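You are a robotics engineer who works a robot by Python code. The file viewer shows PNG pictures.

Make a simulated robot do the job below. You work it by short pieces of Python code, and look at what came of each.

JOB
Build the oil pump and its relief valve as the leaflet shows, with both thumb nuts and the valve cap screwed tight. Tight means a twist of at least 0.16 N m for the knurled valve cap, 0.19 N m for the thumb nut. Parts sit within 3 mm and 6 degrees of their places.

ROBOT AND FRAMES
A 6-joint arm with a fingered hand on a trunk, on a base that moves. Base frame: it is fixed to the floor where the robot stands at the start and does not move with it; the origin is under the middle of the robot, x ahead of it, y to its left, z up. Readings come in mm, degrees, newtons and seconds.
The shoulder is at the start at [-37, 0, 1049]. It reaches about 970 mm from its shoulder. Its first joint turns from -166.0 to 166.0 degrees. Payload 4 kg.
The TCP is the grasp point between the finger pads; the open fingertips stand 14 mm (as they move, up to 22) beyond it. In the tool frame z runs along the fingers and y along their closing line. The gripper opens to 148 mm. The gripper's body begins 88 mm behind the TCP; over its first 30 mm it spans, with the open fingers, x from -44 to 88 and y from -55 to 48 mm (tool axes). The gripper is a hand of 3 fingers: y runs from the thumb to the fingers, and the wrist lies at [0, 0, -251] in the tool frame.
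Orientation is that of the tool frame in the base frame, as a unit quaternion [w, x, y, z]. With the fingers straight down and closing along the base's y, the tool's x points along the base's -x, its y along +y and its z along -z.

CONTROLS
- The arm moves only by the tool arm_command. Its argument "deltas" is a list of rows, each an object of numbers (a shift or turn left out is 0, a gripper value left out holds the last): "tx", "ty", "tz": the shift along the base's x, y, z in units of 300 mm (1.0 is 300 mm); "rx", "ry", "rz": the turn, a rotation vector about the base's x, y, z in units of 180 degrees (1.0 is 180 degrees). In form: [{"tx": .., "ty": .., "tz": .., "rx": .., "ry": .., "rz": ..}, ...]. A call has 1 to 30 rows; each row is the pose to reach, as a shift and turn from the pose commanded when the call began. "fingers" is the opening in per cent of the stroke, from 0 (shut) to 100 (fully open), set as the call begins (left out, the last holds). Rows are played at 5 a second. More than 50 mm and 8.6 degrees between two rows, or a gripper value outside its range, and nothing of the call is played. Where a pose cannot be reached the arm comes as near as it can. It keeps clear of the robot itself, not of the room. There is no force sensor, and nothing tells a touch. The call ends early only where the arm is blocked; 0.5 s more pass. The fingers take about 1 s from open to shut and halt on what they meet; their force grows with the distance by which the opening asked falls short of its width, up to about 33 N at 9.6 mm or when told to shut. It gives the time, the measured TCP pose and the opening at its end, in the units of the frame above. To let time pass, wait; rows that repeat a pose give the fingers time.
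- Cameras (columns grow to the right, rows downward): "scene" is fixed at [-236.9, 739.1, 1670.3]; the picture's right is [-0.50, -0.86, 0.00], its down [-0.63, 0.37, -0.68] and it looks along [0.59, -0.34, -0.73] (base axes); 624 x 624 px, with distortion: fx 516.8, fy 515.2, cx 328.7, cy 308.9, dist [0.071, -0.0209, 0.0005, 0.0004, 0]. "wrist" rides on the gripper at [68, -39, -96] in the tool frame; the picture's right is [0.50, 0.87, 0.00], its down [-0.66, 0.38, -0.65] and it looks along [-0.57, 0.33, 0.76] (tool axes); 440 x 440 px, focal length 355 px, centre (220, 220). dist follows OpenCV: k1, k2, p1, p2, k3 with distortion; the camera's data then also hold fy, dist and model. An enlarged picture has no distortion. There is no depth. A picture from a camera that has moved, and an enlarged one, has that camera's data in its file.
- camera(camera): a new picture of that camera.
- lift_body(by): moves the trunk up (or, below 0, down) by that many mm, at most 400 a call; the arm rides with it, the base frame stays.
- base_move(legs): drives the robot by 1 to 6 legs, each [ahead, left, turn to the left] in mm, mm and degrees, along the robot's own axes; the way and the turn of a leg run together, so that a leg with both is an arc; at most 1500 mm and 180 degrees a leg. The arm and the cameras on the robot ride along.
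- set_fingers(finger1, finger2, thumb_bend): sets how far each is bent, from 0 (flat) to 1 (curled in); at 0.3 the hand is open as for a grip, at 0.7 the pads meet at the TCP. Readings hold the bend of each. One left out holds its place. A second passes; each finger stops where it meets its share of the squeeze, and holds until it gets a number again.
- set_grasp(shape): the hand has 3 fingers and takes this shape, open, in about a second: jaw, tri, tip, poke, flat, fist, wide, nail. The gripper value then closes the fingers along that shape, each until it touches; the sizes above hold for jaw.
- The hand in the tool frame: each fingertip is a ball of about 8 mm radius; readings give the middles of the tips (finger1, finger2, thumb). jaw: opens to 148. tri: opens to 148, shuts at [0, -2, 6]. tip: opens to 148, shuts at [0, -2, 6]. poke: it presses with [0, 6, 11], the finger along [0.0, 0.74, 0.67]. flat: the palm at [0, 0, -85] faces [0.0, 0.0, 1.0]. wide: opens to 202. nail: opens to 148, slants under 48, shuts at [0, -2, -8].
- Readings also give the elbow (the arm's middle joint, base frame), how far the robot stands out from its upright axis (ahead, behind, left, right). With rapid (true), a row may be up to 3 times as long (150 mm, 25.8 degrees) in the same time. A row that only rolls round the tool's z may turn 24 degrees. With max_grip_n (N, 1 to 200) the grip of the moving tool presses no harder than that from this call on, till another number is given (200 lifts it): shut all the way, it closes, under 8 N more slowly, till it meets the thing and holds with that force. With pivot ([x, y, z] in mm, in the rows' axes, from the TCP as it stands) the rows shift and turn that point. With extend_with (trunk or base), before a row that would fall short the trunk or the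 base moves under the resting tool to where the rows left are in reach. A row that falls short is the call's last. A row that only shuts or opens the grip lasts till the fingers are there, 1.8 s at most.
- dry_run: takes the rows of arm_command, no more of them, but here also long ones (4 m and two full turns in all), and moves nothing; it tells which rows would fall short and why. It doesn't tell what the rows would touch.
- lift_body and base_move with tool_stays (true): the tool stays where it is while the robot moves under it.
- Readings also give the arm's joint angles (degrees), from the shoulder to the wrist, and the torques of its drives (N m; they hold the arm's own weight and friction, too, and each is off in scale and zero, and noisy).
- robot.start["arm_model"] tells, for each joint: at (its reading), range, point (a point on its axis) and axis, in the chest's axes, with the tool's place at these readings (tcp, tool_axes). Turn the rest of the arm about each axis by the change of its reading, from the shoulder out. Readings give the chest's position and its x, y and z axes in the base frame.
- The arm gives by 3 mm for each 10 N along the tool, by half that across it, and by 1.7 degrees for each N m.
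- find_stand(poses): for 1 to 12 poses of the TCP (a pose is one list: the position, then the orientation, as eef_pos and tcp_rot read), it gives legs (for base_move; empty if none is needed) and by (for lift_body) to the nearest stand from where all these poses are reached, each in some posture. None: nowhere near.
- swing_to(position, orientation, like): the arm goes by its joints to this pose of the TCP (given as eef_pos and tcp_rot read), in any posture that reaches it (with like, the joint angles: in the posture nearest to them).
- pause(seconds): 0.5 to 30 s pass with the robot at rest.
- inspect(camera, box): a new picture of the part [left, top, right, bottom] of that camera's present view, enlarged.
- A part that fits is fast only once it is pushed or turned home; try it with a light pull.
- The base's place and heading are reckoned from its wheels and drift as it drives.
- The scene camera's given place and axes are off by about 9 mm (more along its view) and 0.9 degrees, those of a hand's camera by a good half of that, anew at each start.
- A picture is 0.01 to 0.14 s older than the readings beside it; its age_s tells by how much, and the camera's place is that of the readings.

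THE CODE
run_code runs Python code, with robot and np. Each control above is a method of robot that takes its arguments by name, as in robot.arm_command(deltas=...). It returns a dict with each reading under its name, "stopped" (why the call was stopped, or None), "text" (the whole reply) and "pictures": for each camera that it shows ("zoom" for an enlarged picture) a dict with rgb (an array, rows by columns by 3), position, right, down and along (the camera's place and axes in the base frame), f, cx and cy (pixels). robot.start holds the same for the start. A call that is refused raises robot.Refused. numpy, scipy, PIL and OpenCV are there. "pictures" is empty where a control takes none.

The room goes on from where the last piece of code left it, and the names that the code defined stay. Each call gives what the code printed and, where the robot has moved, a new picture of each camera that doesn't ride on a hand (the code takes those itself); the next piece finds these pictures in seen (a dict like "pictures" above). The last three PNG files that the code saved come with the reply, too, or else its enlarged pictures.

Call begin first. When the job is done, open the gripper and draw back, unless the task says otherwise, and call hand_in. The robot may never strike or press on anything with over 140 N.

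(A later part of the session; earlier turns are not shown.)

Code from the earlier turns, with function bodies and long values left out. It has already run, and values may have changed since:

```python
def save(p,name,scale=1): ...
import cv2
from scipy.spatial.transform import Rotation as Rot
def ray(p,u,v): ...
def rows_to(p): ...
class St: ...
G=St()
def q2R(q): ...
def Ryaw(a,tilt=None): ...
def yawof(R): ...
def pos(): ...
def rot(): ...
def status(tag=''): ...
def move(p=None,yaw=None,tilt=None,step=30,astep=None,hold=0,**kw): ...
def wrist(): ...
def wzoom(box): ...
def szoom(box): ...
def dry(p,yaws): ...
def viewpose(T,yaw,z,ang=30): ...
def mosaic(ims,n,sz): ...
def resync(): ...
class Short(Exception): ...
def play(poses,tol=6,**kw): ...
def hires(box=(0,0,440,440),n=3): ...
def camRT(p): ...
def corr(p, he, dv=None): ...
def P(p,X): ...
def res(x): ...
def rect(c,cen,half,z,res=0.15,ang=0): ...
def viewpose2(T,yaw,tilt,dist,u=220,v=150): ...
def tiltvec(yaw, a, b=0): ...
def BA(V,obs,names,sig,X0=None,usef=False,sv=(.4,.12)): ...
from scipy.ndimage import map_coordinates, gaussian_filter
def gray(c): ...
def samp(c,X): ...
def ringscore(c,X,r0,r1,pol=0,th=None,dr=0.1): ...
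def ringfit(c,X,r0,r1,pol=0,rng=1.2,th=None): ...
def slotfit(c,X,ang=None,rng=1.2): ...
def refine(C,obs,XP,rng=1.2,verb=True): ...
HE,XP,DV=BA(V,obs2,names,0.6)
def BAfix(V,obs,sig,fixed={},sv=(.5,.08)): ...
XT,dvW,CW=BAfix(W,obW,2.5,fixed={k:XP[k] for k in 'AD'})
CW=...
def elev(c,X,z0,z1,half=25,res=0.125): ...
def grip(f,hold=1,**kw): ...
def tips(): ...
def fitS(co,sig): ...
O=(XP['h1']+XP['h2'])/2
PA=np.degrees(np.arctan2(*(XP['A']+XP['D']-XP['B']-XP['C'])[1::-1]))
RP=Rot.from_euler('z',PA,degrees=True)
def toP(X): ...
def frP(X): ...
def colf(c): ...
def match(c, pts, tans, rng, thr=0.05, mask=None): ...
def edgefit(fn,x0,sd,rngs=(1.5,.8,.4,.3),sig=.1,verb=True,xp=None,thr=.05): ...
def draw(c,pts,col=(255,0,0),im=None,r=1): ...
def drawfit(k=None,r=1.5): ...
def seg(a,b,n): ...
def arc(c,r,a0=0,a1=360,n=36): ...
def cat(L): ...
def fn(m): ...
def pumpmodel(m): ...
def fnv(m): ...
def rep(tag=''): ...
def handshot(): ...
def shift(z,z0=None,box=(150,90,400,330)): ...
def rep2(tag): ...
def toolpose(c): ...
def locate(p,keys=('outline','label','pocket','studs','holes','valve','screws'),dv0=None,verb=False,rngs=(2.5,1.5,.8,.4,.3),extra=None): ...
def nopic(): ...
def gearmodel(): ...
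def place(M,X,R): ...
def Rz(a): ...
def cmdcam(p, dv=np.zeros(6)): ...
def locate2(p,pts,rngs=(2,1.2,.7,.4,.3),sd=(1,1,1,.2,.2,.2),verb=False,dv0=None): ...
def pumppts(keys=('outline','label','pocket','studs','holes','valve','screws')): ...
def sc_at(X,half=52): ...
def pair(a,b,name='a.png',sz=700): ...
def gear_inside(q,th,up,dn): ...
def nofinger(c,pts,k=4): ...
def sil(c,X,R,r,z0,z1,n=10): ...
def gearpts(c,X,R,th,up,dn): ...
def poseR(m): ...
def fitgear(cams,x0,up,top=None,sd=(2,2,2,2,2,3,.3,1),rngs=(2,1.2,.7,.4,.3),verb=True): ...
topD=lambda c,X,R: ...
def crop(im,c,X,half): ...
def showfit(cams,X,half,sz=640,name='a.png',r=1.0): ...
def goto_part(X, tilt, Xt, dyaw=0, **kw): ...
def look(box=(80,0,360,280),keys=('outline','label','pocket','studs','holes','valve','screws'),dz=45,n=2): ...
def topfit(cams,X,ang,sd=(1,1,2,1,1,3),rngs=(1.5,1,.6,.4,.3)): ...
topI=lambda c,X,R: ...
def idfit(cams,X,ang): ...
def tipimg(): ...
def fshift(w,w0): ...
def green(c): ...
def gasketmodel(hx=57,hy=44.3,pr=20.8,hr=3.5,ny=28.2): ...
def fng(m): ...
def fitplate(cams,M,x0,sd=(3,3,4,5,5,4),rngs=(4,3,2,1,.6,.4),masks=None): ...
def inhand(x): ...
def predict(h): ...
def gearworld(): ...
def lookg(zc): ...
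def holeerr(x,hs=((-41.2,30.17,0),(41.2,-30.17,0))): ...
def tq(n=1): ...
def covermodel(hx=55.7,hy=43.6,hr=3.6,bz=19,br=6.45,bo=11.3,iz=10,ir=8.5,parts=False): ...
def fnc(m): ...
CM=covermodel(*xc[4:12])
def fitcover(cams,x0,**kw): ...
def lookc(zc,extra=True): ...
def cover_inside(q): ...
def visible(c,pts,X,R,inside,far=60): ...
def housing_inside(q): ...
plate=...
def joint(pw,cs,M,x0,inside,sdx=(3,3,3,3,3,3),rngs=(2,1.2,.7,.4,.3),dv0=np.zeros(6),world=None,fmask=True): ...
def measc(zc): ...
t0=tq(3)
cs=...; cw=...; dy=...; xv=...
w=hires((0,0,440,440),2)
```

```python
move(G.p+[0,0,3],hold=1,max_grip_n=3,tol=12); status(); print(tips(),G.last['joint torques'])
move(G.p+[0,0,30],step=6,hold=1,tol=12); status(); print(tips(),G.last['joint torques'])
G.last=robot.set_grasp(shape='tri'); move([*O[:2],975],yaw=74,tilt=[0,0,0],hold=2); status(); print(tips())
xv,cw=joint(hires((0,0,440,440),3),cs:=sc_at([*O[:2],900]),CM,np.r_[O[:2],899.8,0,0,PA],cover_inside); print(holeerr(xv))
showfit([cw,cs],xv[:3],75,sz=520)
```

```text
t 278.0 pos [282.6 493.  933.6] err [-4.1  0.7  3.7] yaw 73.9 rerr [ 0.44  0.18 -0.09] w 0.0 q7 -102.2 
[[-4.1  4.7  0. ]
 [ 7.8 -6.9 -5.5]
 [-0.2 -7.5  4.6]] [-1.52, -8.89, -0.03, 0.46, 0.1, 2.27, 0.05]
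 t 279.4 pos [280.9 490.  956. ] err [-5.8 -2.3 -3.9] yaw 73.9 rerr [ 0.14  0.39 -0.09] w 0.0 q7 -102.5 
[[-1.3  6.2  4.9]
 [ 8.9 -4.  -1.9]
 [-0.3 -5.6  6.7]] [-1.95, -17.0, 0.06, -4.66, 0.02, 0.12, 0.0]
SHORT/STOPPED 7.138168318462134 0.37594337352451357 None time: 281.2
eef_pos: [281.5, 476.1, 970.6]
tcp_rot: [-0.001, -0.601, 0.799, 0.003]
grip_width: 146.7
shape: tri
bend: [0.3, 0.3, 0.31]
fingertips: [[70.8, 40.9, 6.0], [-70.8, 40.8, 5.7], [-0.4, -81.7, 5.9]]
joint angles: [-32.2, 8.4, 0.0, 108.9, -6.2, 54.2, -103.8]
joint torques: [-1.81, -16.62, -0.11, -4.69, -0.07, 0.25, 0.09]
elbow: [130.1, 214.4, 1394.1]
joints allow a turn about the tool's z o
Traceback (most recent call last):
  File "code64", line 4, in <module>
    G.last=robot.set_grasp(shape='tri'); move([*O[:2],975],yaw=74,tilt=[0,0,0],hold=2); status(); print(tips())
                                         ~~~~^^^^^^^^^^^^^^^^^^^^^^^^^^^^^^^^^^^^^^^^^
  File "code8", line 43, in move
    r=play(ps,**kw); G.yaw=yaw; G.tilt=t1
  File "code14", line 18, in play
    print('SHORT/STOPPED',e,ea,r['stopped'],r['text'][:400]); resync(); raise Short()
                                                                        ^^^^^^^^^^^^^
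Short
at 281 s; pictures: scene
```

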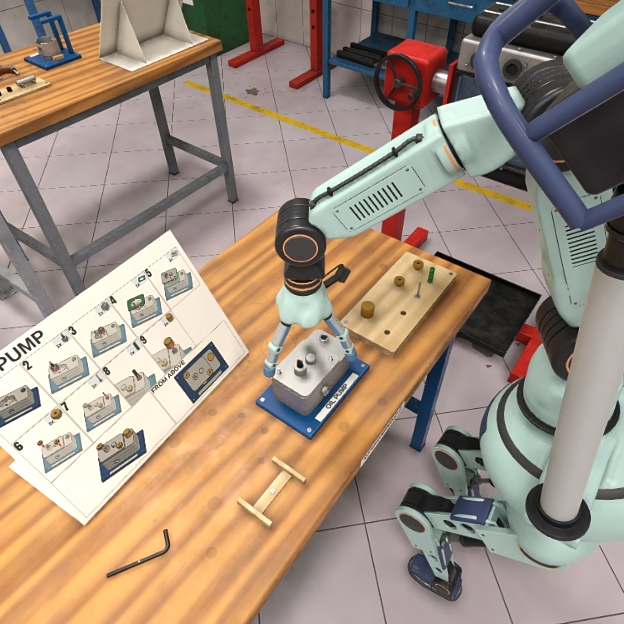

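```python
def worldpts(c):
    a,b=frP(plate[0]),RP.apply(plate[1])
    m=visible(c,a,np.r_[O[:2],899.8],RP,cover_inside,170)&visible(c,a,O,RP,housing_inside,110)
    loc=plate[0]; m&=~((loc[:,0]<57)&(abs(loc[:,2]-891)<1.5))
    return a[m],b[m]
ds=[]
for p_,yw in (([*O[:2],985],74),([300,450,975],30),([300,450,985],-20)):
    move(p_,yaw=yw,tilt=[0,0,0],hold=2)
    p=hires((0,0,440,440),3); c=locate2(p,worldpts(cmdcam(p)),sd=(2,2,2,.4,.4,.4),rngs=(3,2,1.2,.7,.4,.3),verb=True); ds.append(c['dv'])
    if yw==30: pk=p;dk=c['dv']
d=np.mean(ds,0); print(d)
xv,cw=joint(pk,cs:=sc_at([*O[:2],900]),CM,np.r_[O[:2],899.8,0,0,PA],cover_inside,dv0=dk); print(holeerr(xv))
showfit([cw,cs],xv[:3],75,sz=520)
```

```text
x [-0.66  0.45  0.4  -0.07 -0.03 -0.08] sd [0.09 0.1  0.2  0.06 0.05 0.04] inl [88] / [338]
x [ 0.19  0.32  0.8   0.13 -0.02 -0.07] sd [0.09 0.09 0.08 0.06 0.04 0.03] inl [208] / [334]
x [-0.17  0.03  0.42 -0.09  0.22  0.01] sd [0.1  0.11 0.11 0.06 0.06 0.04] inl [196] / [318]
[-0.21  0.27  0.54 -0.01  0.06 -0.05]
part [286.98 476.11 899.3   -0.04   0.02 -65.36] dv [ 0.37  0.47  0.7   0.06  0.05 -0.11] inl [229, 130, 199] [245, 212, 244]
[array([ -0.27,  -0.54, -12.92]), array([  0.06,  -0.61, -12.68])]
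at 285 s; pictures: scene, a.png
```

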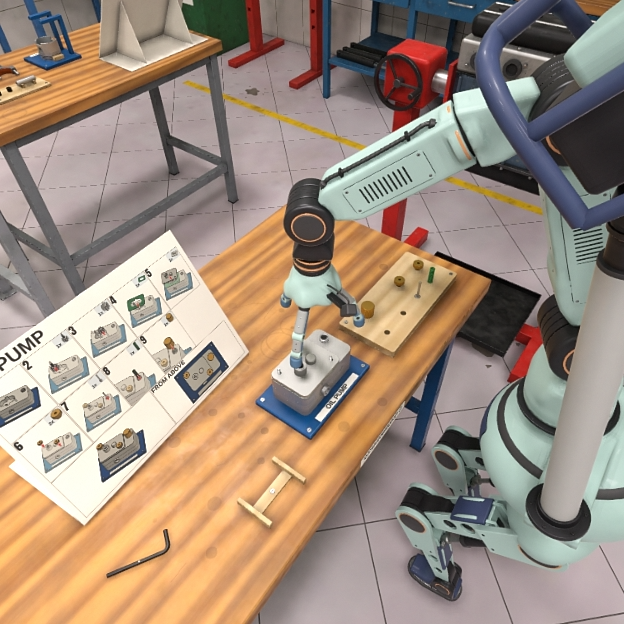

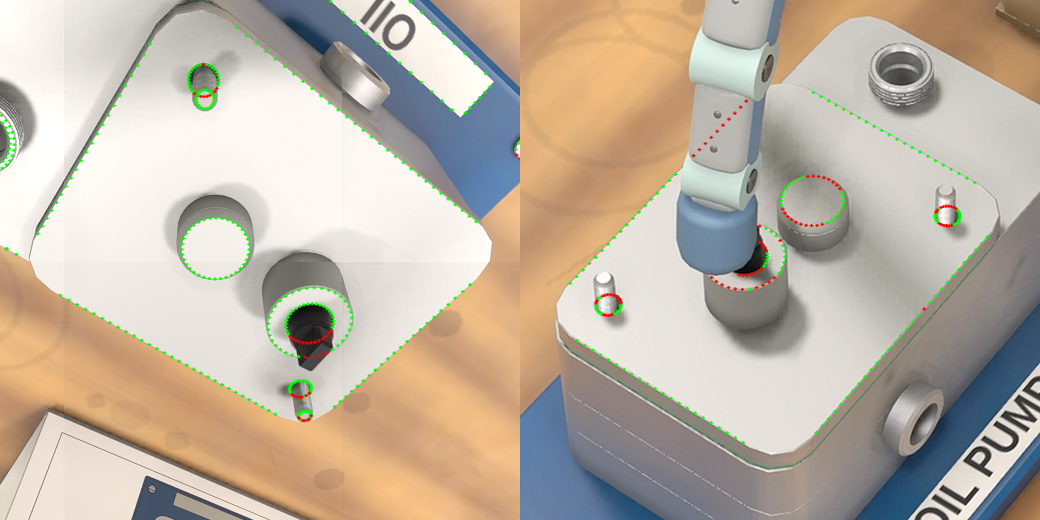

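```python
G.p=G.p+np.array([-.1,.2,.7]); XC=xv.copy(); CMw=place(CM,XC[:3],poseR(XC))
def worldpts(c,extra=None):
    a,b=frP(plate[0]),RP.apply(plate[1]); loc=plate[0]; keep=~((loc[:,0]<57)&(abs(loc[:,2]-891)<1.5))
    a,b=cat([(a[keep],b[keep]),CMw]+([extra] if extra else []))
    m=visible(c,a,XC[:3],poseR(XC),cover_inside,170)&visible(c,a,O,RP,housing_inside,110)
    return a[m],b[m]
im=rect(CW[1],XT['n2'],15,XT['n2'][2],0.05)
th=np.linspace(0,2*np.pi,720,endpoint=False); prof=samp(CW[1],XT['n2']+12.1*np.stack([np.cos(th),np.sin(th),0*th],1)); F=np.abs(np.fft.rfft(prof)); print('knurl count',np.argmax(F[10:60])+10)
n=XT['n2']
move([400,250,985],yaw=30,fingers=32.); move([n[0],n[1],930],yaw=74,hold=1); move([n[0],n[1],885],step=12,hold=2)
def traypts(ks): 
    L=[]
    for k in ks:
        if k in('n1','n2'): L+=[arc(XT[k],3.55,n=36),arc(XT[k],12.1,n=72)]
        if k=='pt': L+=[arc(XT['pt'],2.0,n=20)]
        if k=='sp': L+=[arc(XT['sp'],3.7,n=24),arc(XT['sp'],5.8,n=24)]
        if k=='cap': L+=[arc(XT['cap'],13.8,n=60)]
    return cat(L)
c=locate2(hires((40,0,400,360),2),traypts(['n1','n2']),verb=True,sd=(1,1,.5,.1,.1,.1))
move([n[0]-c['dv'][0],n[1]-c['dv'][1],860.6-c['dv'][2]],step=10,hold=2); status()
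c=locate2(hires((40,0,400,360),2),traypts(['n1','n2']),verb=True,sd=(1,1,.5,.1,.1,.1)); print(c['T']-n,tips())
pair(c,sc_at(G.p),sz=440)
```

```text
knurl count 23
x [-0.52 -0.24  0.46  0.02  0.   -0.  ] sd [0.07 0.22 0.34 0.1  0.1  0.1 ] inl [60] / [216]
 t 291.9 pos [428.2 151.1 860.7] err [ 0.43 -1.44  0.56] yaw 73.7 rerr [ 0.07 -0.09 -0.26] w 48.3 q7 -163.9 
x [ 0.43 -0.1   0.28  0.03 -0.   -0.  ] sd [0.05 0.12 0.17 0.1  0.1  0.1 ] inl [68] / [216]
[0.95 0.15 0.54] [[ 26.9  15.7   6.1]
 [-27.1  16.5   6.4]
 [ -0.3 -32.4   6.5]]
at 292 s; pictures: scene, a.png
```

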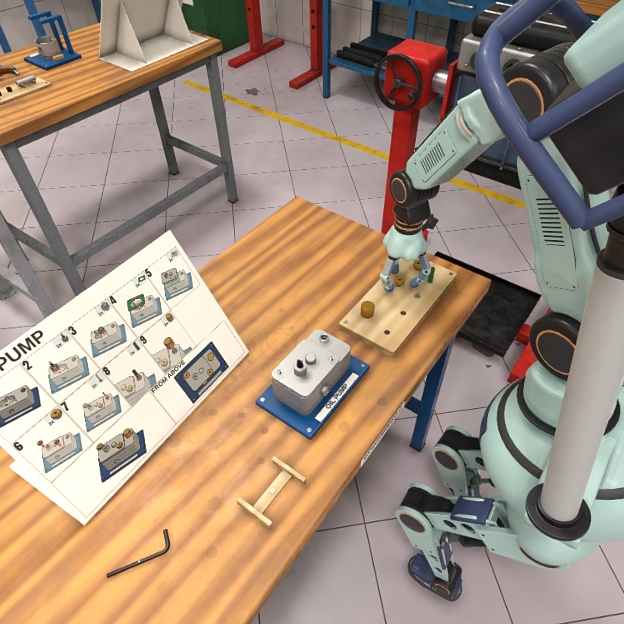

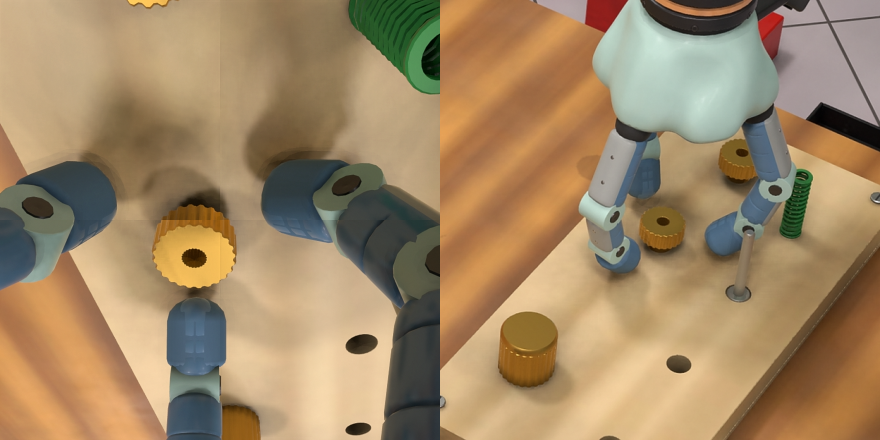

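```python
move(G.p+[-.9,-.15,0],hold=2); grip(0,hold=3,max_grip_n=12); status(); print(tips())
move(G.p+[0,0,12],step=4); move(G.p+[0,0,100],step=15); status(); print(tips())
S1=XP['s1'][:2];S2=XP['s2'][:2]
move([*S2,975],step=25); move([*S2,938],step=8,hold=2); status()
def nut_inside(q):
    r=np.hypot(q[...,0],q[...,1]); z=q[...,2]; return ((r<11.6)&(z<-.2)&(z>-12)&(r>3.8))|((r<6.3)&(z<-11)&(z>-18.4))
def nutM(c,X,R): return cat([arc([0,0,0],3.55,n=40),arc([0,0,0],12.1,n=92),arc([0,0,-12],12.1,n=92),sil(c,X,R,12.35,-11,-1,6),arc([0,0,-18.5],6.5,n=30)])
def measn(X0,box=(40,0,400,360),n=3):
    pw=hires(box,n); cs=sc_at(np.array(X0)-[0,0,10]); c0=cmdcam(pw)
    x,cw=joint(pw,cs,nutM,np.r_[X0,0,0,0],nut_inside,sdx=(3,3,3,2,2,.01),world=worldpts(c0),rngs=(3,1.8,.9,.6,.45)); return x,cw,cs
xn,cw,cs=measn(G.p-[0,0,.5])
showfit([cw,cs],xn[:3]-[0,0,12],36,sz=560)
```

```text
t 294.5 pos [425.9 150.5 860.9] err [-0.97 -1.89  0.76] yaw 73.7 rerr [ 0.07 -0.09 -0.26] w 20.3 q7 -163.9 
[[ 16.    9.    6.3]
 [-14.3   8.8   6.4]
 [  0.1 -19.3   5.9]]
 t 297.2 pos [426.4 151.7 972.2] err [-0.47 -0.69  0.06] yaw 73.7 rerr [ 0.23 -0.11 -0.26] w 20.3 q7 -162.5 
[[ 16.4   8.8   4.1]
 [-13.6   7.7   6.1]
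 [  0.1 -19.3   5.9]]
 t 301.8 pos [276.6 426.7 938.3] err [-0.08  0.    0.3 ] yaw 73.7 rerr [ 0.07 -0.09 -0.26] w 19.7 q7 -106.2 
part [277.26 425.53 937.13  -0.32   1.6   -0.  ] dv [ 0.1   0.2  -0.35  0.05 -0.02 -0.25] inl [64, 69, 324] [89, 111, 402]
at 302 s; pictures: scene, a.png
```

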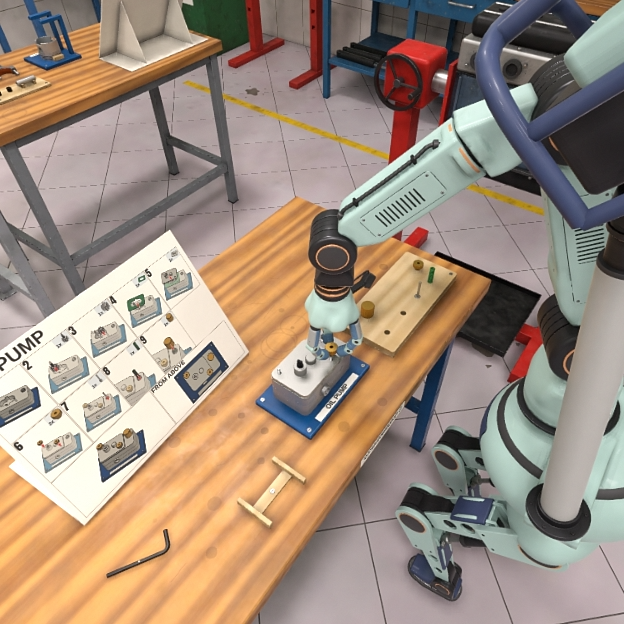

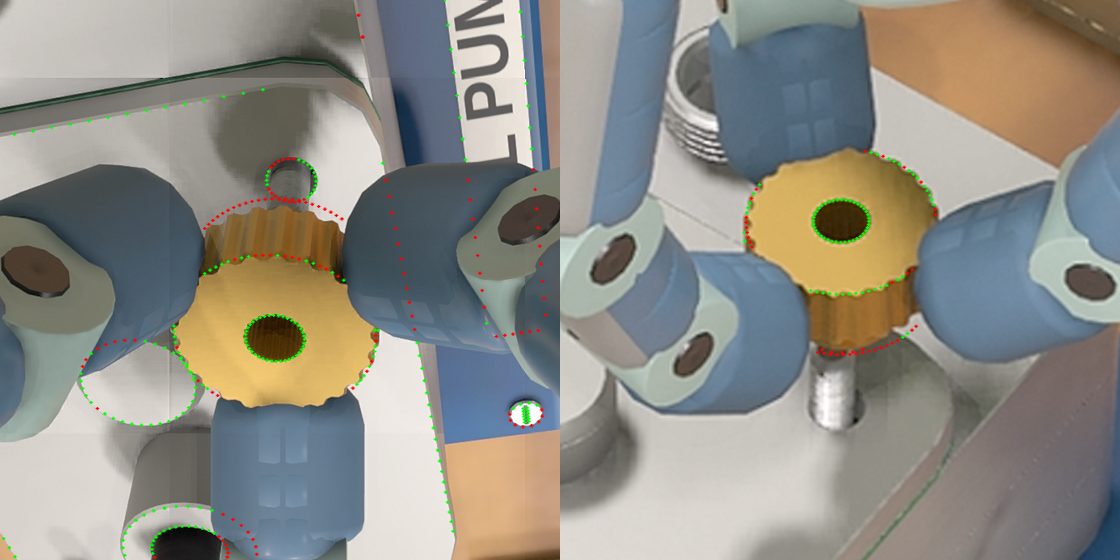

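```python
NK=23
def scal(z,r,a,ph,n=184,N=None):
    N=N or NK; t=2*np.pi*(np.arange(n)+.5)/n; f=lambda t:(r+a*np.cos(N*(t-np.radians(ph))))[:,None]*np.stack([np.cos(t),np.sin(t),0*t],1)
    d=f(t+1e-3)-f(t); return f(t)+[0,0,z],d/np.linalg.norm(d,axis=1,keepdims=True)
def phase(c,X,R=Rot.identity(),r=12.1,N=None):
    N=N or NK; pts=X+R.apply(r*np.stack([np.cos(th),np.sin(th),0*th],1)); uv=P(c,pts)-.5
    im=c['rgb'].astype(np.float32); a=map_coordinates(im.mean(-1),[uv[:,1],uv[:,0]],order=1)
    uv2=P(c,X+R.apply((r-1.2)*np.stack([np.cos(th),np.sin(th),0*th],1)))-.5; b=map_coordinates(im.mean(-1),[uv2[:,1],uv2[:,0]],order=1)
    s=-np.minimum(abs(a-b),40); F=(s*np.exp(1j*N*th)).sum(); return np.degrees(np.angle(F))/N,abs(F)/720
print([(N,np.round(phase(CW[1],XT['n2'],N=N),1)) for N in (22,23,24)])
ph=phase(CW[1],XT['n2'])[0]; X=XT['n2']
def fnn(m,c):
    return place(cat([scal(0,m[0],m[1],m[2]),scal(-m[3],m[0],m[1],m[2])]),X,Rot.identity())
ms=[visible(CW[i],fnn([12.1,.3,ph,10],CW[i])[0],X,Rot.identity(),lambda q:(np.hypot(q[...,0],q[...,1])<11.6)&(q[...,2]<-.2)&(q[...,2]>-10)) for i in range(6)]
mn=edgefit(lambda m:[(CW[i],*fnn(m,CW[i]),ms[i]) for i in range(6)],[12.1,.3,ph,10.2],[.5,.2,2,1],rngs=(1,.6,.4))
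def nut_inside(q):
    r=np.hypot(q[...,0],q[...,1]); z=q[...,2]; return ((r<11.6)&(z<-.2)&(z>-10)&(r>3.8))|((r<6.3)&(z<-9)&(z>-18.4))
NM=cat([arc([0,0,0],3.55,n=40),scal(0,mn[0],mn[1],0),scal(-mn[3],mn[0],mn[1],0)])
def measn(X0,box=(40,0,400,360),n=3,pw=None,cs=None,extra=None):
    pw=hires(box,n) if pw is None else pw; cs=sc_at(np.array(X0)-[0,0,10]) if cs is None else cs; c0=cmdcam(pw); Wp=worldpts(c0,extra)
    x,cw=joint(pw,cs,cat([arc([0,0,0],3.55,n=40),arc([0,0,0],12.1,n=60)]),np.r_[X0,0,0,0],nut_inside,sdx=(3,3,3,1,1,.01),world=Wp,rngs=(3,1.8,.9,.6,.45),verb=False)
    x[5]=phase(cw,x[:3],poseR(x))[0]
    x,cw=joint(pw,cs,NM,x,nut_inside,sdx=(3,3,3,3,3,3),world=Wp,rngs=(1,.7,.5,.4,.3),dv0=cw['dv']); return x,cw,cs
import inspect as _i
_joint=joint
def joint(*a,verb=True,**k):
    if verb: return _joint(*a,**k)
    import io,contextlib
    with contextlib.redirect_stdout(io.StringIO()): return _joint(*a,**k)
xn,cw,cs=measn(xn[:3],pw=cw,cs=cs)
showfit([cw,cs],xn[:3]-[0,0,6],24,sz=480)
```

```text
[(22, array([-7.2,  0.7])), (23, array([-4.8,  0.9])), (24, array([-2.5,  0.6]))]
x [11.99  0.09 -3.41  9.75] sd [0.01 0.01 0.37 0.04] inl [136, 139, 102, 141, 97, 118] / [368, 368, 368, 368, 368, 368]
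part [277.25 425.52 937.11  -0.07   1.09   3.13] dv [ 0.1   0.2  -0.36  0.06 -0.03 -0.25] inl [112, 98, 329] [149, 177, 403]
at 302 s; pictures: a.png
```

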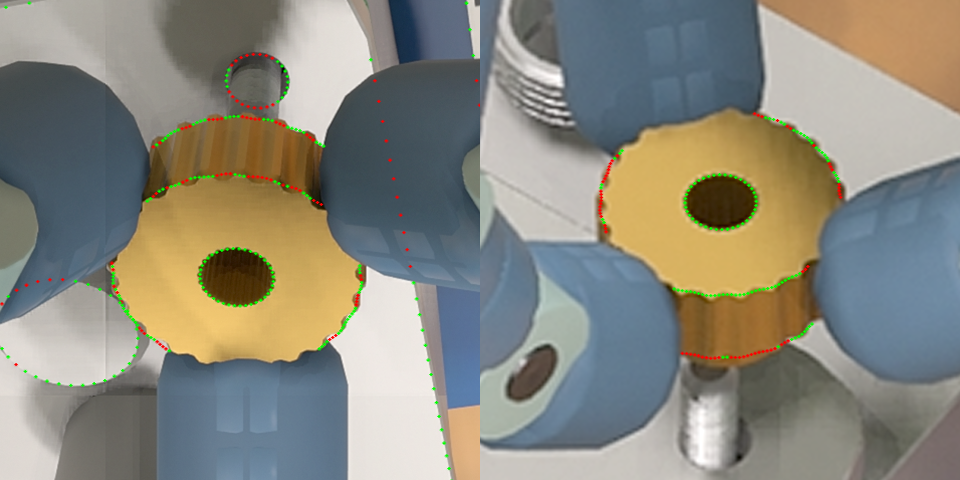

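```python
goto_part(xn[:3],xn[3:5],[*S2,933],step=2); xn,cw,cs=measn(np.r_[S2,933]); t0=tq(3); print(t0)
for z in (930.5,928.5,926.5):
    e=np.clip(S2-xn[:2],-.5,.5)*.7
    move(G.p+[e[0],e[1],z-xn[2]],step=1,hold=2); t=tq(2)-t0; print(z,t,tips()[:,2])
    xn,cw,cs=measn(np.r_[S2,z]); print('   ',xn[:2]-S2)
    if xn[2]-z>.9 or t[1]>1.2: break
showfit([cw,cs],xn[:3]-[0,0,10],30,sz=480)
```

```text
part [277.11 427.   933.26   0.01   0.11   3.72] dv [ 0.54  0.45 -0.06 -0.07 -0.04 -0.22] inl [108, 89, 313] [152, 176, 399]
[ -1.36 -15.44  -0.17  -4.18  -0.04   0.11   0.02]
930.5 [-0.06 -0.08 -0.05 -0.13  0.02 -0.02  0.01] [5.3 6.4 5.7]
part [276.37 426.82 929.84  -0.13   0.32   2.66] dv [ 0.12  0.48 -0.75 -0.09 -0.04 -0.22] inl [108, 95, 314] [151, 179, 384]
    [-0.31  0.12]
928.5 [-0.15 -0.19  0.04  0.02  0.   -0.02  0.02] [5.8 5.6 5.7]
part [276.05 426.61 928.73  -0.35   0.68   1.04] dv [-0.06  0.57 -0.61 -0.07 -0.   -0.19] inl [119, 113, 310] [164, 177, 385]
    [-0.63 -0.09]
926.5 [-0.26 -0.02 -0.11  0.16 -0.03  0.01  0.03] [5.8 6.5 5.7]
part [276.62 426.42 926.08   0.1    0.05   3.32] dv [ 0.14  0.29 -0.97 -0.08 -0.03 -0.21] inl [115, 101, 305] [153, 181, 380]
    [-0.06 -0.27]
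at 309 s; pictures: scene, a.png
```

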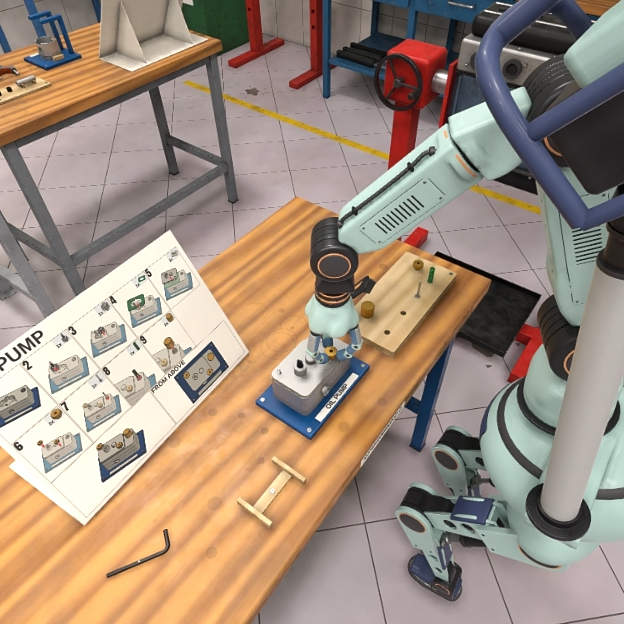

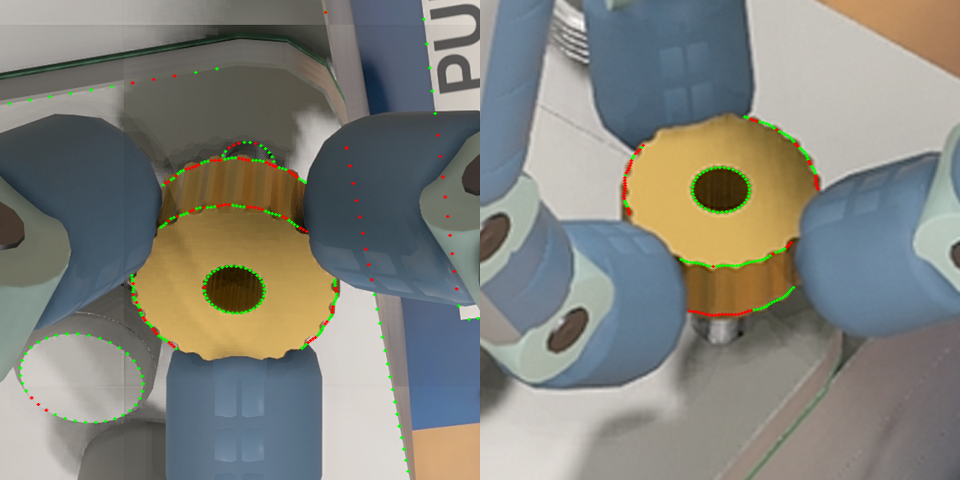

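```python
for z in (924.5,923,921.5,920,918.5):
    e=np.clip(S2-xn[:2],-.5,.5)*.5
    move(G.p+[e[0],e[1],z-xn[2]],step=1,hold=2); t=tq(2)-t0; print(z,G.p,t,tips()[:,2])
    xn,cw,cs=measn(np.r_[S2,z]); print('   ',xn[:2]-S2)
    if xn[2]-z>.9 or t[1]>1.0: break
showfit([cw,cs],xn[:3]-[0,0,10],30,sz=400)
```

```text
924.5 [276.39 427.77 925.98] [-0.27 -0.16  0.19  0.07  0.    0.    0.01] [5.8 6.5 5.7]
part [276.67 426.43 924.96  -0.4    0.52   0.53] dv [ 0.12  0.17 -0.53 -0.08 -0.05 -0.22] inl [120, 105, 301] [164, 178, 375]
    [-0.01 -0.27]
923 [276.39 427.91 924.02] [-0.09 -0.28 -0.08  0.37 -0.03  0.08  0.02] [5.8 6.5 5.7]
part [276.66 426.59 923.18   0.36   0.14   5.33] dv [ 0.18  0.19 -0.31 -0.04 -0.01 -0.19] inl [112, 97, 308] [155, 182, 371]
    [-0.02 -0.11]
921.5 [276.4  427.96 922.34] [-0.17 -0.09 -0.    0.06  0.1   0.06  0.03] [5.5 5.4 5.7]
part [276.84 426.77 921.33   1.08   0.22   6.74] dv [ 0.41  0.35 -0.61 -0.04  0.02 -0.18] inl [118, 104, 304] [160, 180, 356]
    [0.16 0.07]
920 [276.33 427.92 921.01] [-0.19  1.    0.09  0.58 -0.01  0.02  0.08] [5.5 5.4 5.7]
part [276.82 426.76 921.31   1.45   0.08  -8.13] dv [ 0.5   0.37  0.25 -0.04  0.01 -0.18] inl [118, 104, 303] [152, 178, 361]
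    [0.14 0.07]
at 314 s; pictures: scene, a.png
```

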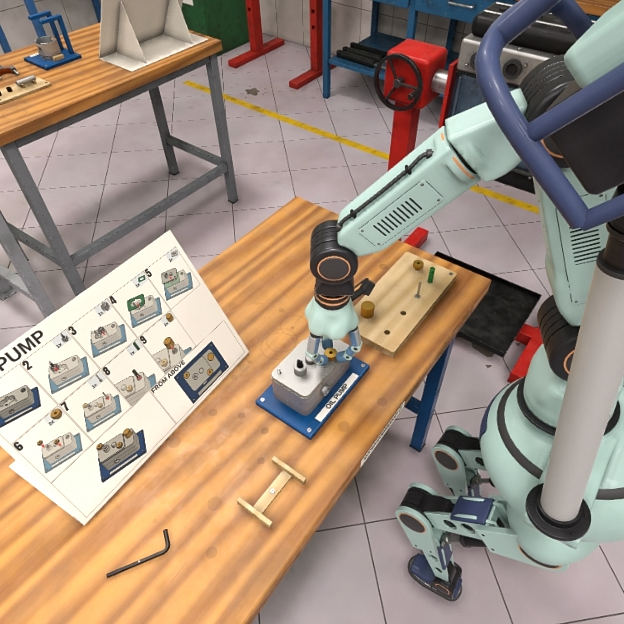

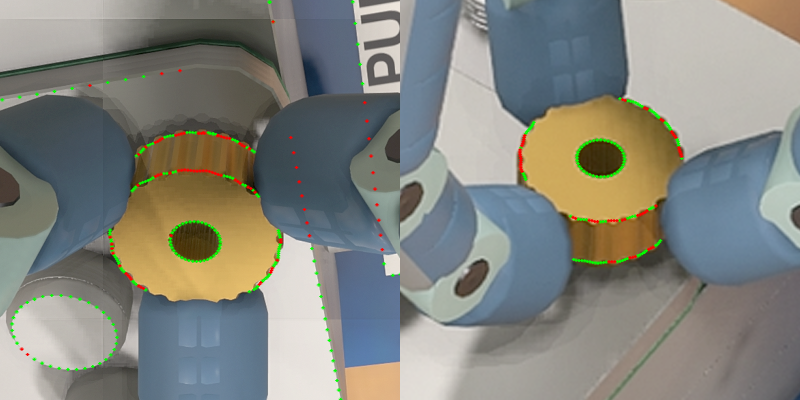

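```python
def turn(ax,da,dz=0,astep=8,hold=1,**kw):
    # rotate the commanded pose about the vertical line through ax
    n=max(1,int(np.ceil(abs(da)/astep))); a3=np.r_[ax[:2],0]; p0=G.p.copy(); R0=G.R
    ps=[(a3+Rz(da*k/n).apply(p0-a3)+[0,0,dz*k/n],Rz(da*k/n)*R0) for k in range(1,n+1)]; ps+=[ps[-1]]*hold
    y=G.yaw+da; tl=Rz(da).apply(G.tilt); r=play(ps,**kw); G.yaw=y; G.tilt=tl; return r
def nutz(X0,**k):
    pw=hires((60,40,360,340),2); cs=sc_at(np.array(X0)-[0,0,10]); c0=cmdcam(pw)
    x,cw=joint(pw,cs,cat([arc([0,0,0],3.55,n=60),arc([0,0,0],12.0,n=40)]),np.r_[X0,0,0,0],nut_inside,sdx=(.6,.6,2,.5,.5,.01),world=worldpts(c0,k.get('extra')),rngs=(2,1.2,.8,.5,.4)); return x,cw,cs
ax=S2-np.array([.3,.3])
for k in range(2):
    turn(ax,-60,dz=-.2); print(G.yaw,tq(2),tips().ravel())
    xn,cw,cs=nutz(np.r_[S2,xn[2]])
showfit([cw,cs],xn[:3]-[0,0,10],40,sz=480)
```

```text
14 [ -1.55 -14.21  -0.2   -3.08   0.06   0.32   0.08] [ 14.5   9.3   4.6 -14.5   8.8   5.4   0.7 -18.7   5.7]
part [276.8  426.67 921.11   0.23  -0.17  -0.  ] dv [ 0.32  0.29 -0.15  0.04 -0.13 -0.25] inl [74, 36, 186] [85, 46, 215]
-46 [ -1.25 -14.22  -0.23  -3.09   0.02   0.38   0.14] [ 15.2   9.7   4.7 -14.5   8.8   5.4   0.7 -18.7   5.7]
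part [276.58 426.93 921.36   0.31   0.16  -0.  ] dv [ 0.31  0.3   0.04 -0.31  0.07 -0.02] inl [68, 69, 118] [82, 81, 152]
at 319 s; pictures: scene, a.png
```

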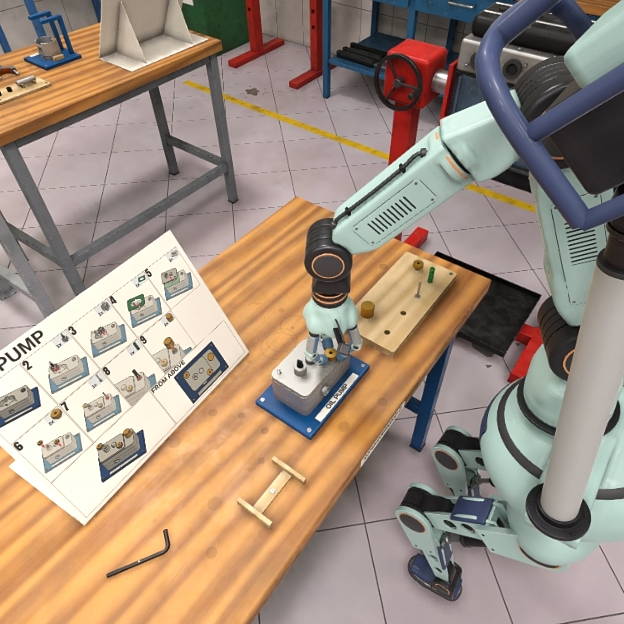

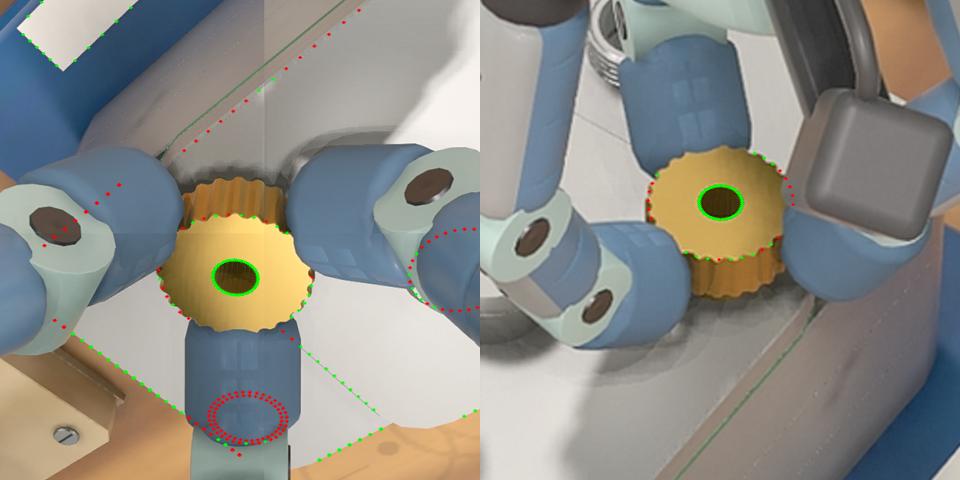

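```python
def scz(S,z0,r=3.55):
    cs=sc_at(np.r_[S,z0-10]); X,rr,m=ringfit(cs,np.r_[S,z0],r-.4,r+.4,1,rng=2.0); u=P(cs,X); o,d=ray(cs,*u)
    t=((S-o[:2])@d[:2])/(d[:2]@d[:2]); Y=o+t*d; return Y[2],np.linalg.norm(Y[:2]-S),m,cs
print(scz(S2,921)[:3])
turn(ax,-120,dz=-.4); print(G.yaw,tq(3),tips().ravel()); print(scz(S2,921)[:3])
xn,cw,cs=nutz(np.r_[S2,xn[2]])
showfit([cw,cs],xn[:3]-[0,0,10],40,sz=400)
```

```text
(np.float64(921.1219179364542), np.float64(0.12981644321259622), np.float32(0.8910344))
-166 [ -1.16 -13.95  -0.24  -2.72   0.01   0.89   0.09] [ 16.1   9.    5.  -13.1   7.8   6.4   0.7 -18.7   5.7]
(np.float64(920.8216528650216), np.float64(0.11215566647884065), np.float32(0.8987081))
part [276.9  426.74 920.62   0.09   0.35   0.  ] dv [ 0.17  0.03  0.13  0.2  -0.09  0.04] inl [72, 70, 91] [81, 79, 124]
at 324 s; pictures: scene, a.png
```

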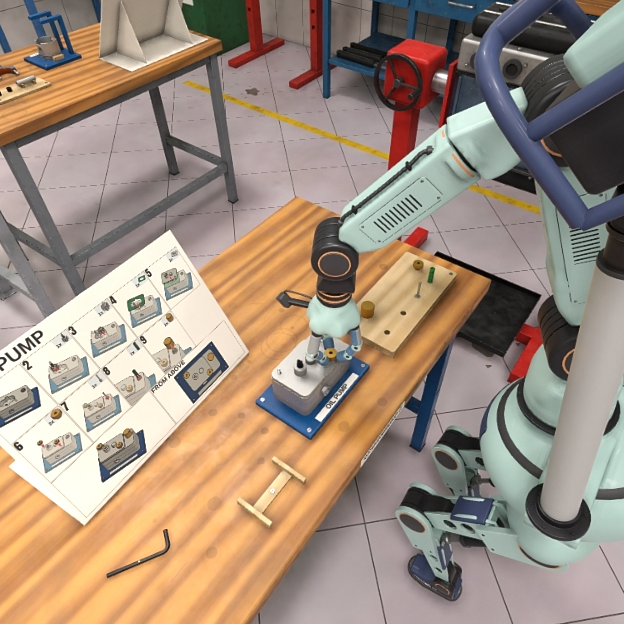

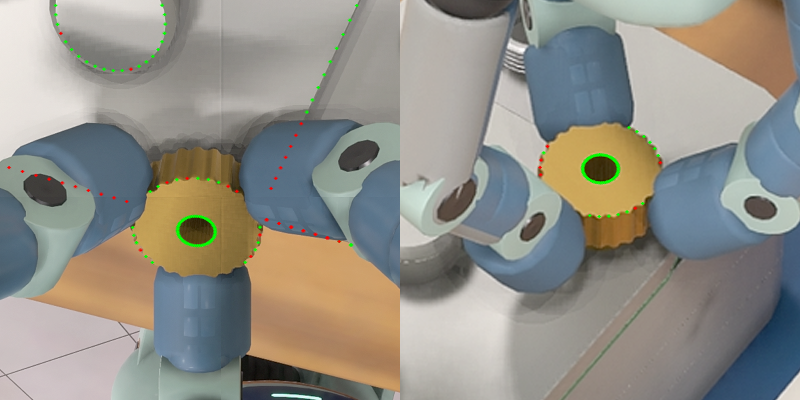

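```python
def regrip(S,ztop,yaw,N,opening=25.,up=24):
    grip(opening,hold=2)
    move([S[0]-.2,S[1]-.3,G.p[2]+up],tilt=[0,0,0],step=12)
    turn(G.p,yaw-G.yaw,astep=20,hold=0)
    move([S[0]-.2,S[1]-.3,ztop+1.8],step=10,hold=1)
    b=np.array(G.last['joint torques']); grip(0,hold=3,max_grip_n=N); return b
def stroke(yend,chunk,lim,pitch=1.0):
    log=[]
    while G.yaw>yend+.5:
        da=-min(chunk,G.yaw-yend); turn(G.p,da,dz=da/360*pitch,hold=0); t=G.last['joint torques']; log.append(t[6])
        if t[6]>lim:
            t2=tq(2)[6]; log.append(round(t2,2))
            if t2>lim: print('twist',log); return True
    print('twist',log,'tq',G.last['joint torques'],'tips',tips().ravel()); return False
zt=920.7
for k in range(2):
    b=regrip(S2,zt,114,7); print('free',b,'held',G.last['joint torques'],G.last['grip_width'])
    done=stroke(-166,40,.19); z=scz(S2,zt-.7); print('z',z[:3]); zt=z[0]
    if done: break
save(z[3],'a.png',.7)
```

```text
free [ -1.17 -14.93  -0.37  -3.89  -0.08   0.02   0.09] held [-1.77, -16.43, -0.34, -3.47, 0.01, 0.32, 0.07] 21.2
twist [0.08, 0.12, 0.06, 0.04, 0.06, 0.11, 0.05] tq [-1.52, -15.64, -0.23, -3.94, -0.06, 0.36, 0.05] tips [ 16.3   9.2   5.5 -15.1   9.1   6.2  -0.3 -18.8   6.1]
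z (np.float64(920.0210830819129), np.float64(0.16280210463024133), np.float32(0.8915032))
free [ -1.43 -15.92  -0.51  -3.91  -0.04  -0.02   0.09] held [-1.56, -15.15, -0.41, -3.47, 0.12, 0.42, -0.01] 20.0
twist [0.02, 0.05, 0.1, 0.06, 0.05, 0.04, 0.09] tq [-1.67, -15.43, -0.06, -3.96, -0.16, 0.22, 0.09] tips [ 16.4   8.9   5.4 -16.3   9.    5.8   0.  -18.    7.1]
z (np.float64(919.2734531731144), np.float64(0.16456846220631025), np.float32(0.89015937))
at 360 s; pictures: scene, a.png
```

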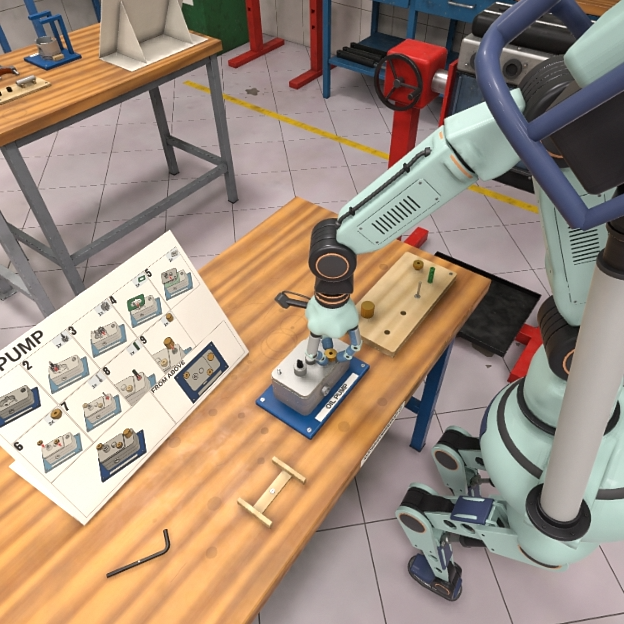

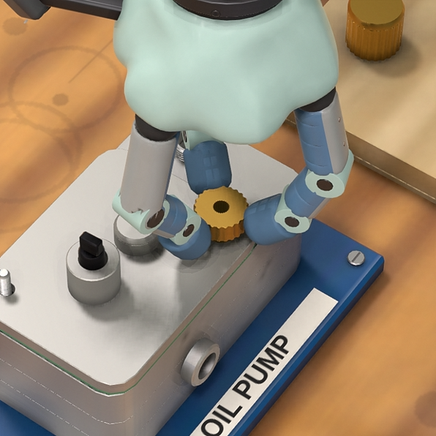

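```python
for k in range(3):
    b=regrip(S2,zt,114,7); print('free',b[6],'held',G.last['joint torques'],G.last['grip_width'])
    done=stroke(-166,20,.16); z=scz(S2,zt-.6); print('yaw',G.yaw,'z',z[:3]); dz=zt-z[0]; zt=z[0]
    if done or dz<.6: break
save(z[3],'a.png',.7)
```

```text
free 0.08 held [-1.3, -15.31, -0.24, -3.63, 0.04, 0.38, 0.01] 20.2
twist [0.07, -0.01, 0.12, 0.02, 0.06, 0.05, 0.08, 0.1, 0.06, 0.1, 0.08, 0.04, 0.14, 0.06] tq [-1.07, -15.85, -0.04, -3.87, -0.01, 0.04, 0.06] tips [ 15.9   9.2   5.3 -15.1   9.3   6.1  -0.3 -17.8   6.7]
yaw -166 z (np.float64(918.5704801473609), np.float64(0.1394390929742437), np.float32(0.8930731))
free 0.02 held [-2.05, -16.02, -0.29, -3.5, 0.16, 0.53, 0.04] 19.9
twist [0.09, 0.02, -0.01, 0.08, 0.1, 0.0, 0.07, 0.08, 0.11, 0.09, 0.1, 0.07, 0.06, 0.13] tq [-1.6, -15.13, -0.14, -3.87, 0.01, 0.3, 0.13] tips [ 16.2   8.1   5.  -14.3   9.2   4.7   0.8 -17.6   6.8]
yaw -166 z (np.float64(917.7739393807612), np.float64(0.15523697761935082), np.float32(0.88652164))
free 0.08 held [-2.3, -15.79, -0.13, -4.11, 0.11, 0.12, 0.07] 20.9
twist [0.1, 0.07, 0.12, 0.08, 0.01, 0.06, 0.02, 0.04, 0.13, 0.12, 0.2, np.float64(0.18)]
yaw -106 z (np.float64(917.3279394729973), np.float64(0.27355228817539134), np.float32(0.6988945))
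at 424 s; pictures: scene, a.png
```

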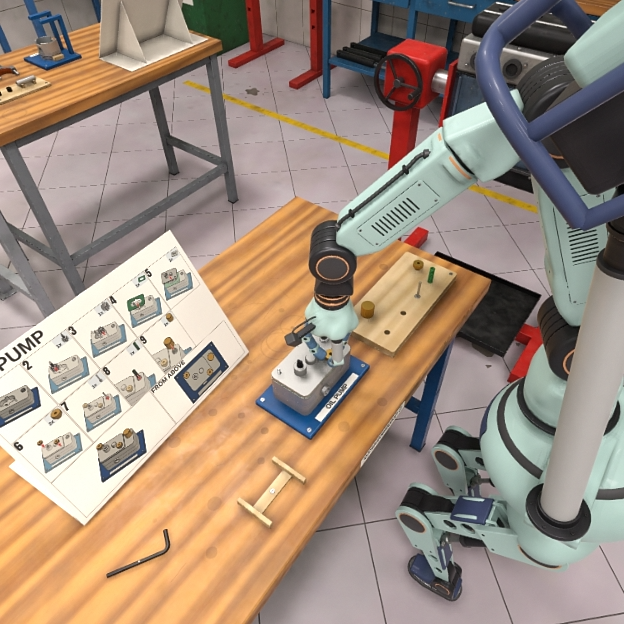

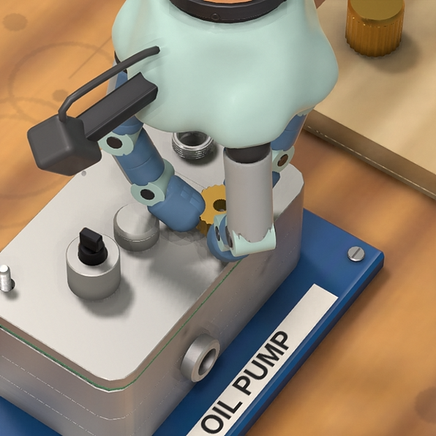

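```python
def knurl(c,X):
    # angle of the knurl pattern in the world, from the wrist picture
    t=np.linspace(0,2*np.pi,1440,endpoint=False); out=0
    im=c['rgb'].astype(np.float32); ch=gaussian_filter(im[...,0]+im[...,1]-im[...,2],1)
    uv=P(c,X+np.stack([12.05*np.cos(t),12.05*np.sin(t),0*t],1))-.5
    return map_coordinates(ch,[uv[:,1],uv[:,0]],order=1)
w0=wzoom([150,140,260,250])
grip(0,hold=3,max_grip_n=18); print('q',tq(6),tips().ravel()); ims=[w0]
for k in range(8):
    turn(G.p,-4,hold=1); t=tq(6); print(G.yaw,t[6].round(3),t,tips().ravel()); ims.append(wzoom([150,140,260,250]))
    if t[6]>.36: break
save(mosaic([ims[0],ims[1],ims[len(ims)//2],ims[-1]],4,330),'a.png')
```

```text
q [  0.01 -14.26  -0.26  -2.95  -0.29   0.6    0.13] [ 13.4   3.9   4.4 -12.4   9.    3.5  -0.3 -12.5   4.7]
-110 0.147 [  0.87 -13.64  -0.14  -2.54  -0.45   0.9    0.15] [ 13.4   3.9   4.4 -12.4   9.    3.5  -0.3 -12.5   4.7]
-114 0.173 [  0.88 -13.8   -0.18  -2.67  -0.45   0.93   0.17] [ 13.4   3.9   4.4 -12.4   9.    3.5  -0.3 -12.5   4.7]
-118 0.183 [  0.68 -14.01  -0.19  -2.67  -0.42   1.08   0.18] [ 12.6   4.5   4.7 -12.4   9.    3.5  -0.3 -12.5   4.7]
-122 0.187 [  0.88 -13.85  -0.26  -2.59  -0.48   1.05   0.19] [ 12.8   4.1   4.7 -12.4   9.    3.5  -0.3 -12.5   4.7]
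-126 0.217 [  0.93 -14.41  -0.27  -2.42  -0.44   1.55   0.22] [ 12.8   4.1   4.7 -12.4   9.    3.9  -0.3 -12.5   4.7]
-130 0.212 [ -0.57 -14.51  -0.18  -2.53  -0.1    1.2    0.21] [ 13.3   5.7   5.5 -12.4   9.    3.9  -0.3 -12.5   4.7]
-134 0.208 [  0.82 -14.41  -0.13  -2.13  -0.39   1.64   0.21] [ 13.4   3.9   5.3 -12.4   9.    3.9  -0.3 -12.5   4.7]
-138 0.232 [  0.6  -14.4   -0.2   -2.12  -0.32   1.68   0.23] [ 13.4   3.9   5.3 -12.4   9.    3.9  -0.3 -12.5   4.7]
at 453 s; pictures: scene, a.png
```

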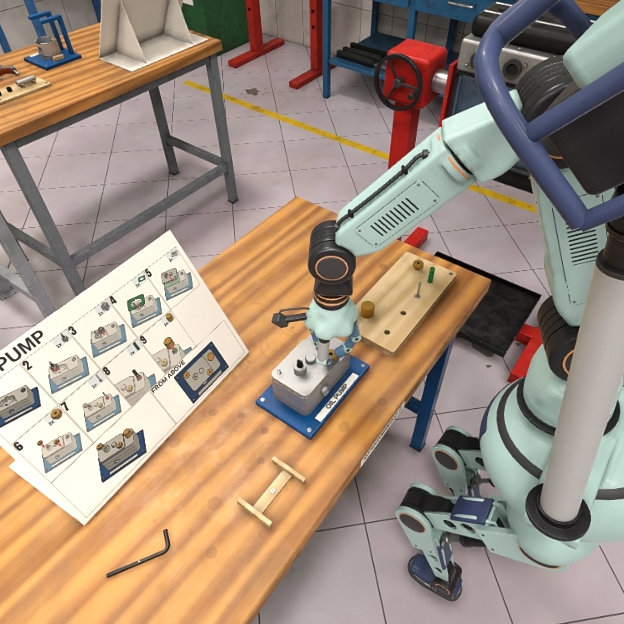

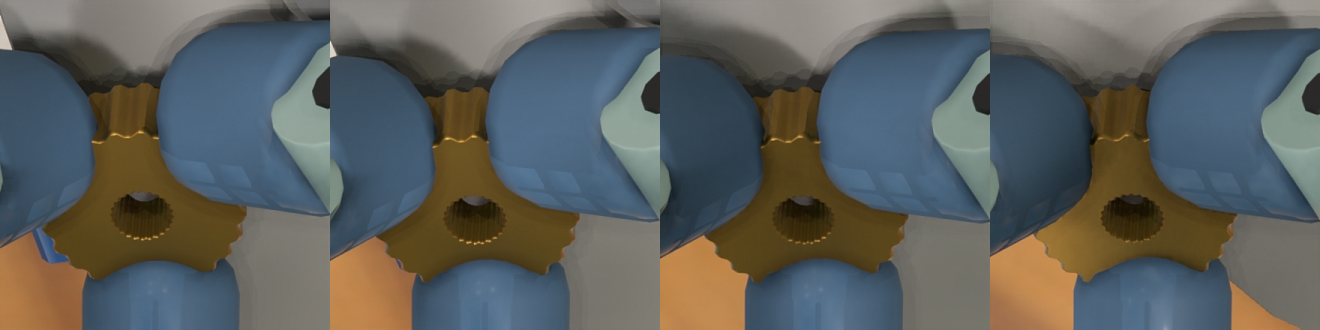

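```python
status(); xn,cw,cs=nutz(np.r_[S2,917.3]); print(G.p,cw['T'],G.last['bend'])
showfit([cw,cs],xn[:3]-[0,0,5],45,sz=560)
```

```text
t 452.5 pos [276.  427.6 918.7] err [-0.48  1.2  -0.26] yaw -137.9 rerr [ 0.08 -0.21  0.09] w 17.5 q7 105.8 
part [276.58 426.93 917.52  -0.14   0.09   0.  ] dv [-0.07  1.47 -0.81 -0.01 -0.21  0.29] inl [54, 44, 115] [71, 71, 129]
[276.48 426.4  918.96] [276.41 427.87 918.16] [0.68, 0.67, 0.66]
at 453 s; pictures: a.png
```

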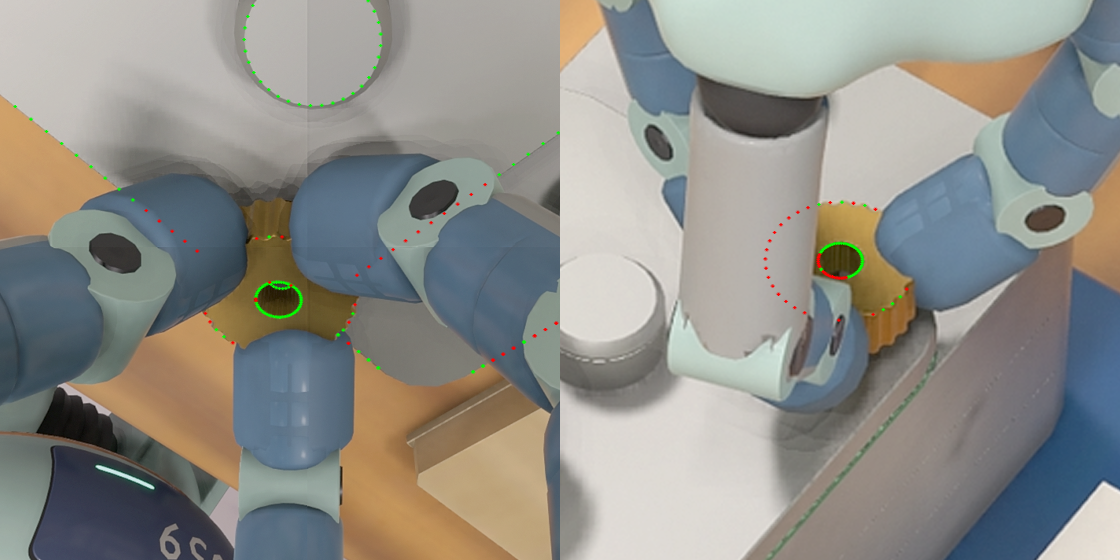

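```python
save(np.vstack([np.hstack([cv2.resize((255*(i['rgb'][100:340,120:260]/255.)**.6).astype(np.uint8),None,fx=1.25,fy=1.25,interpolation=cv2.INTER_CUBIC) for i in ims])]),'a.png')
```

```text
at 453 s; pictures: a.png
```

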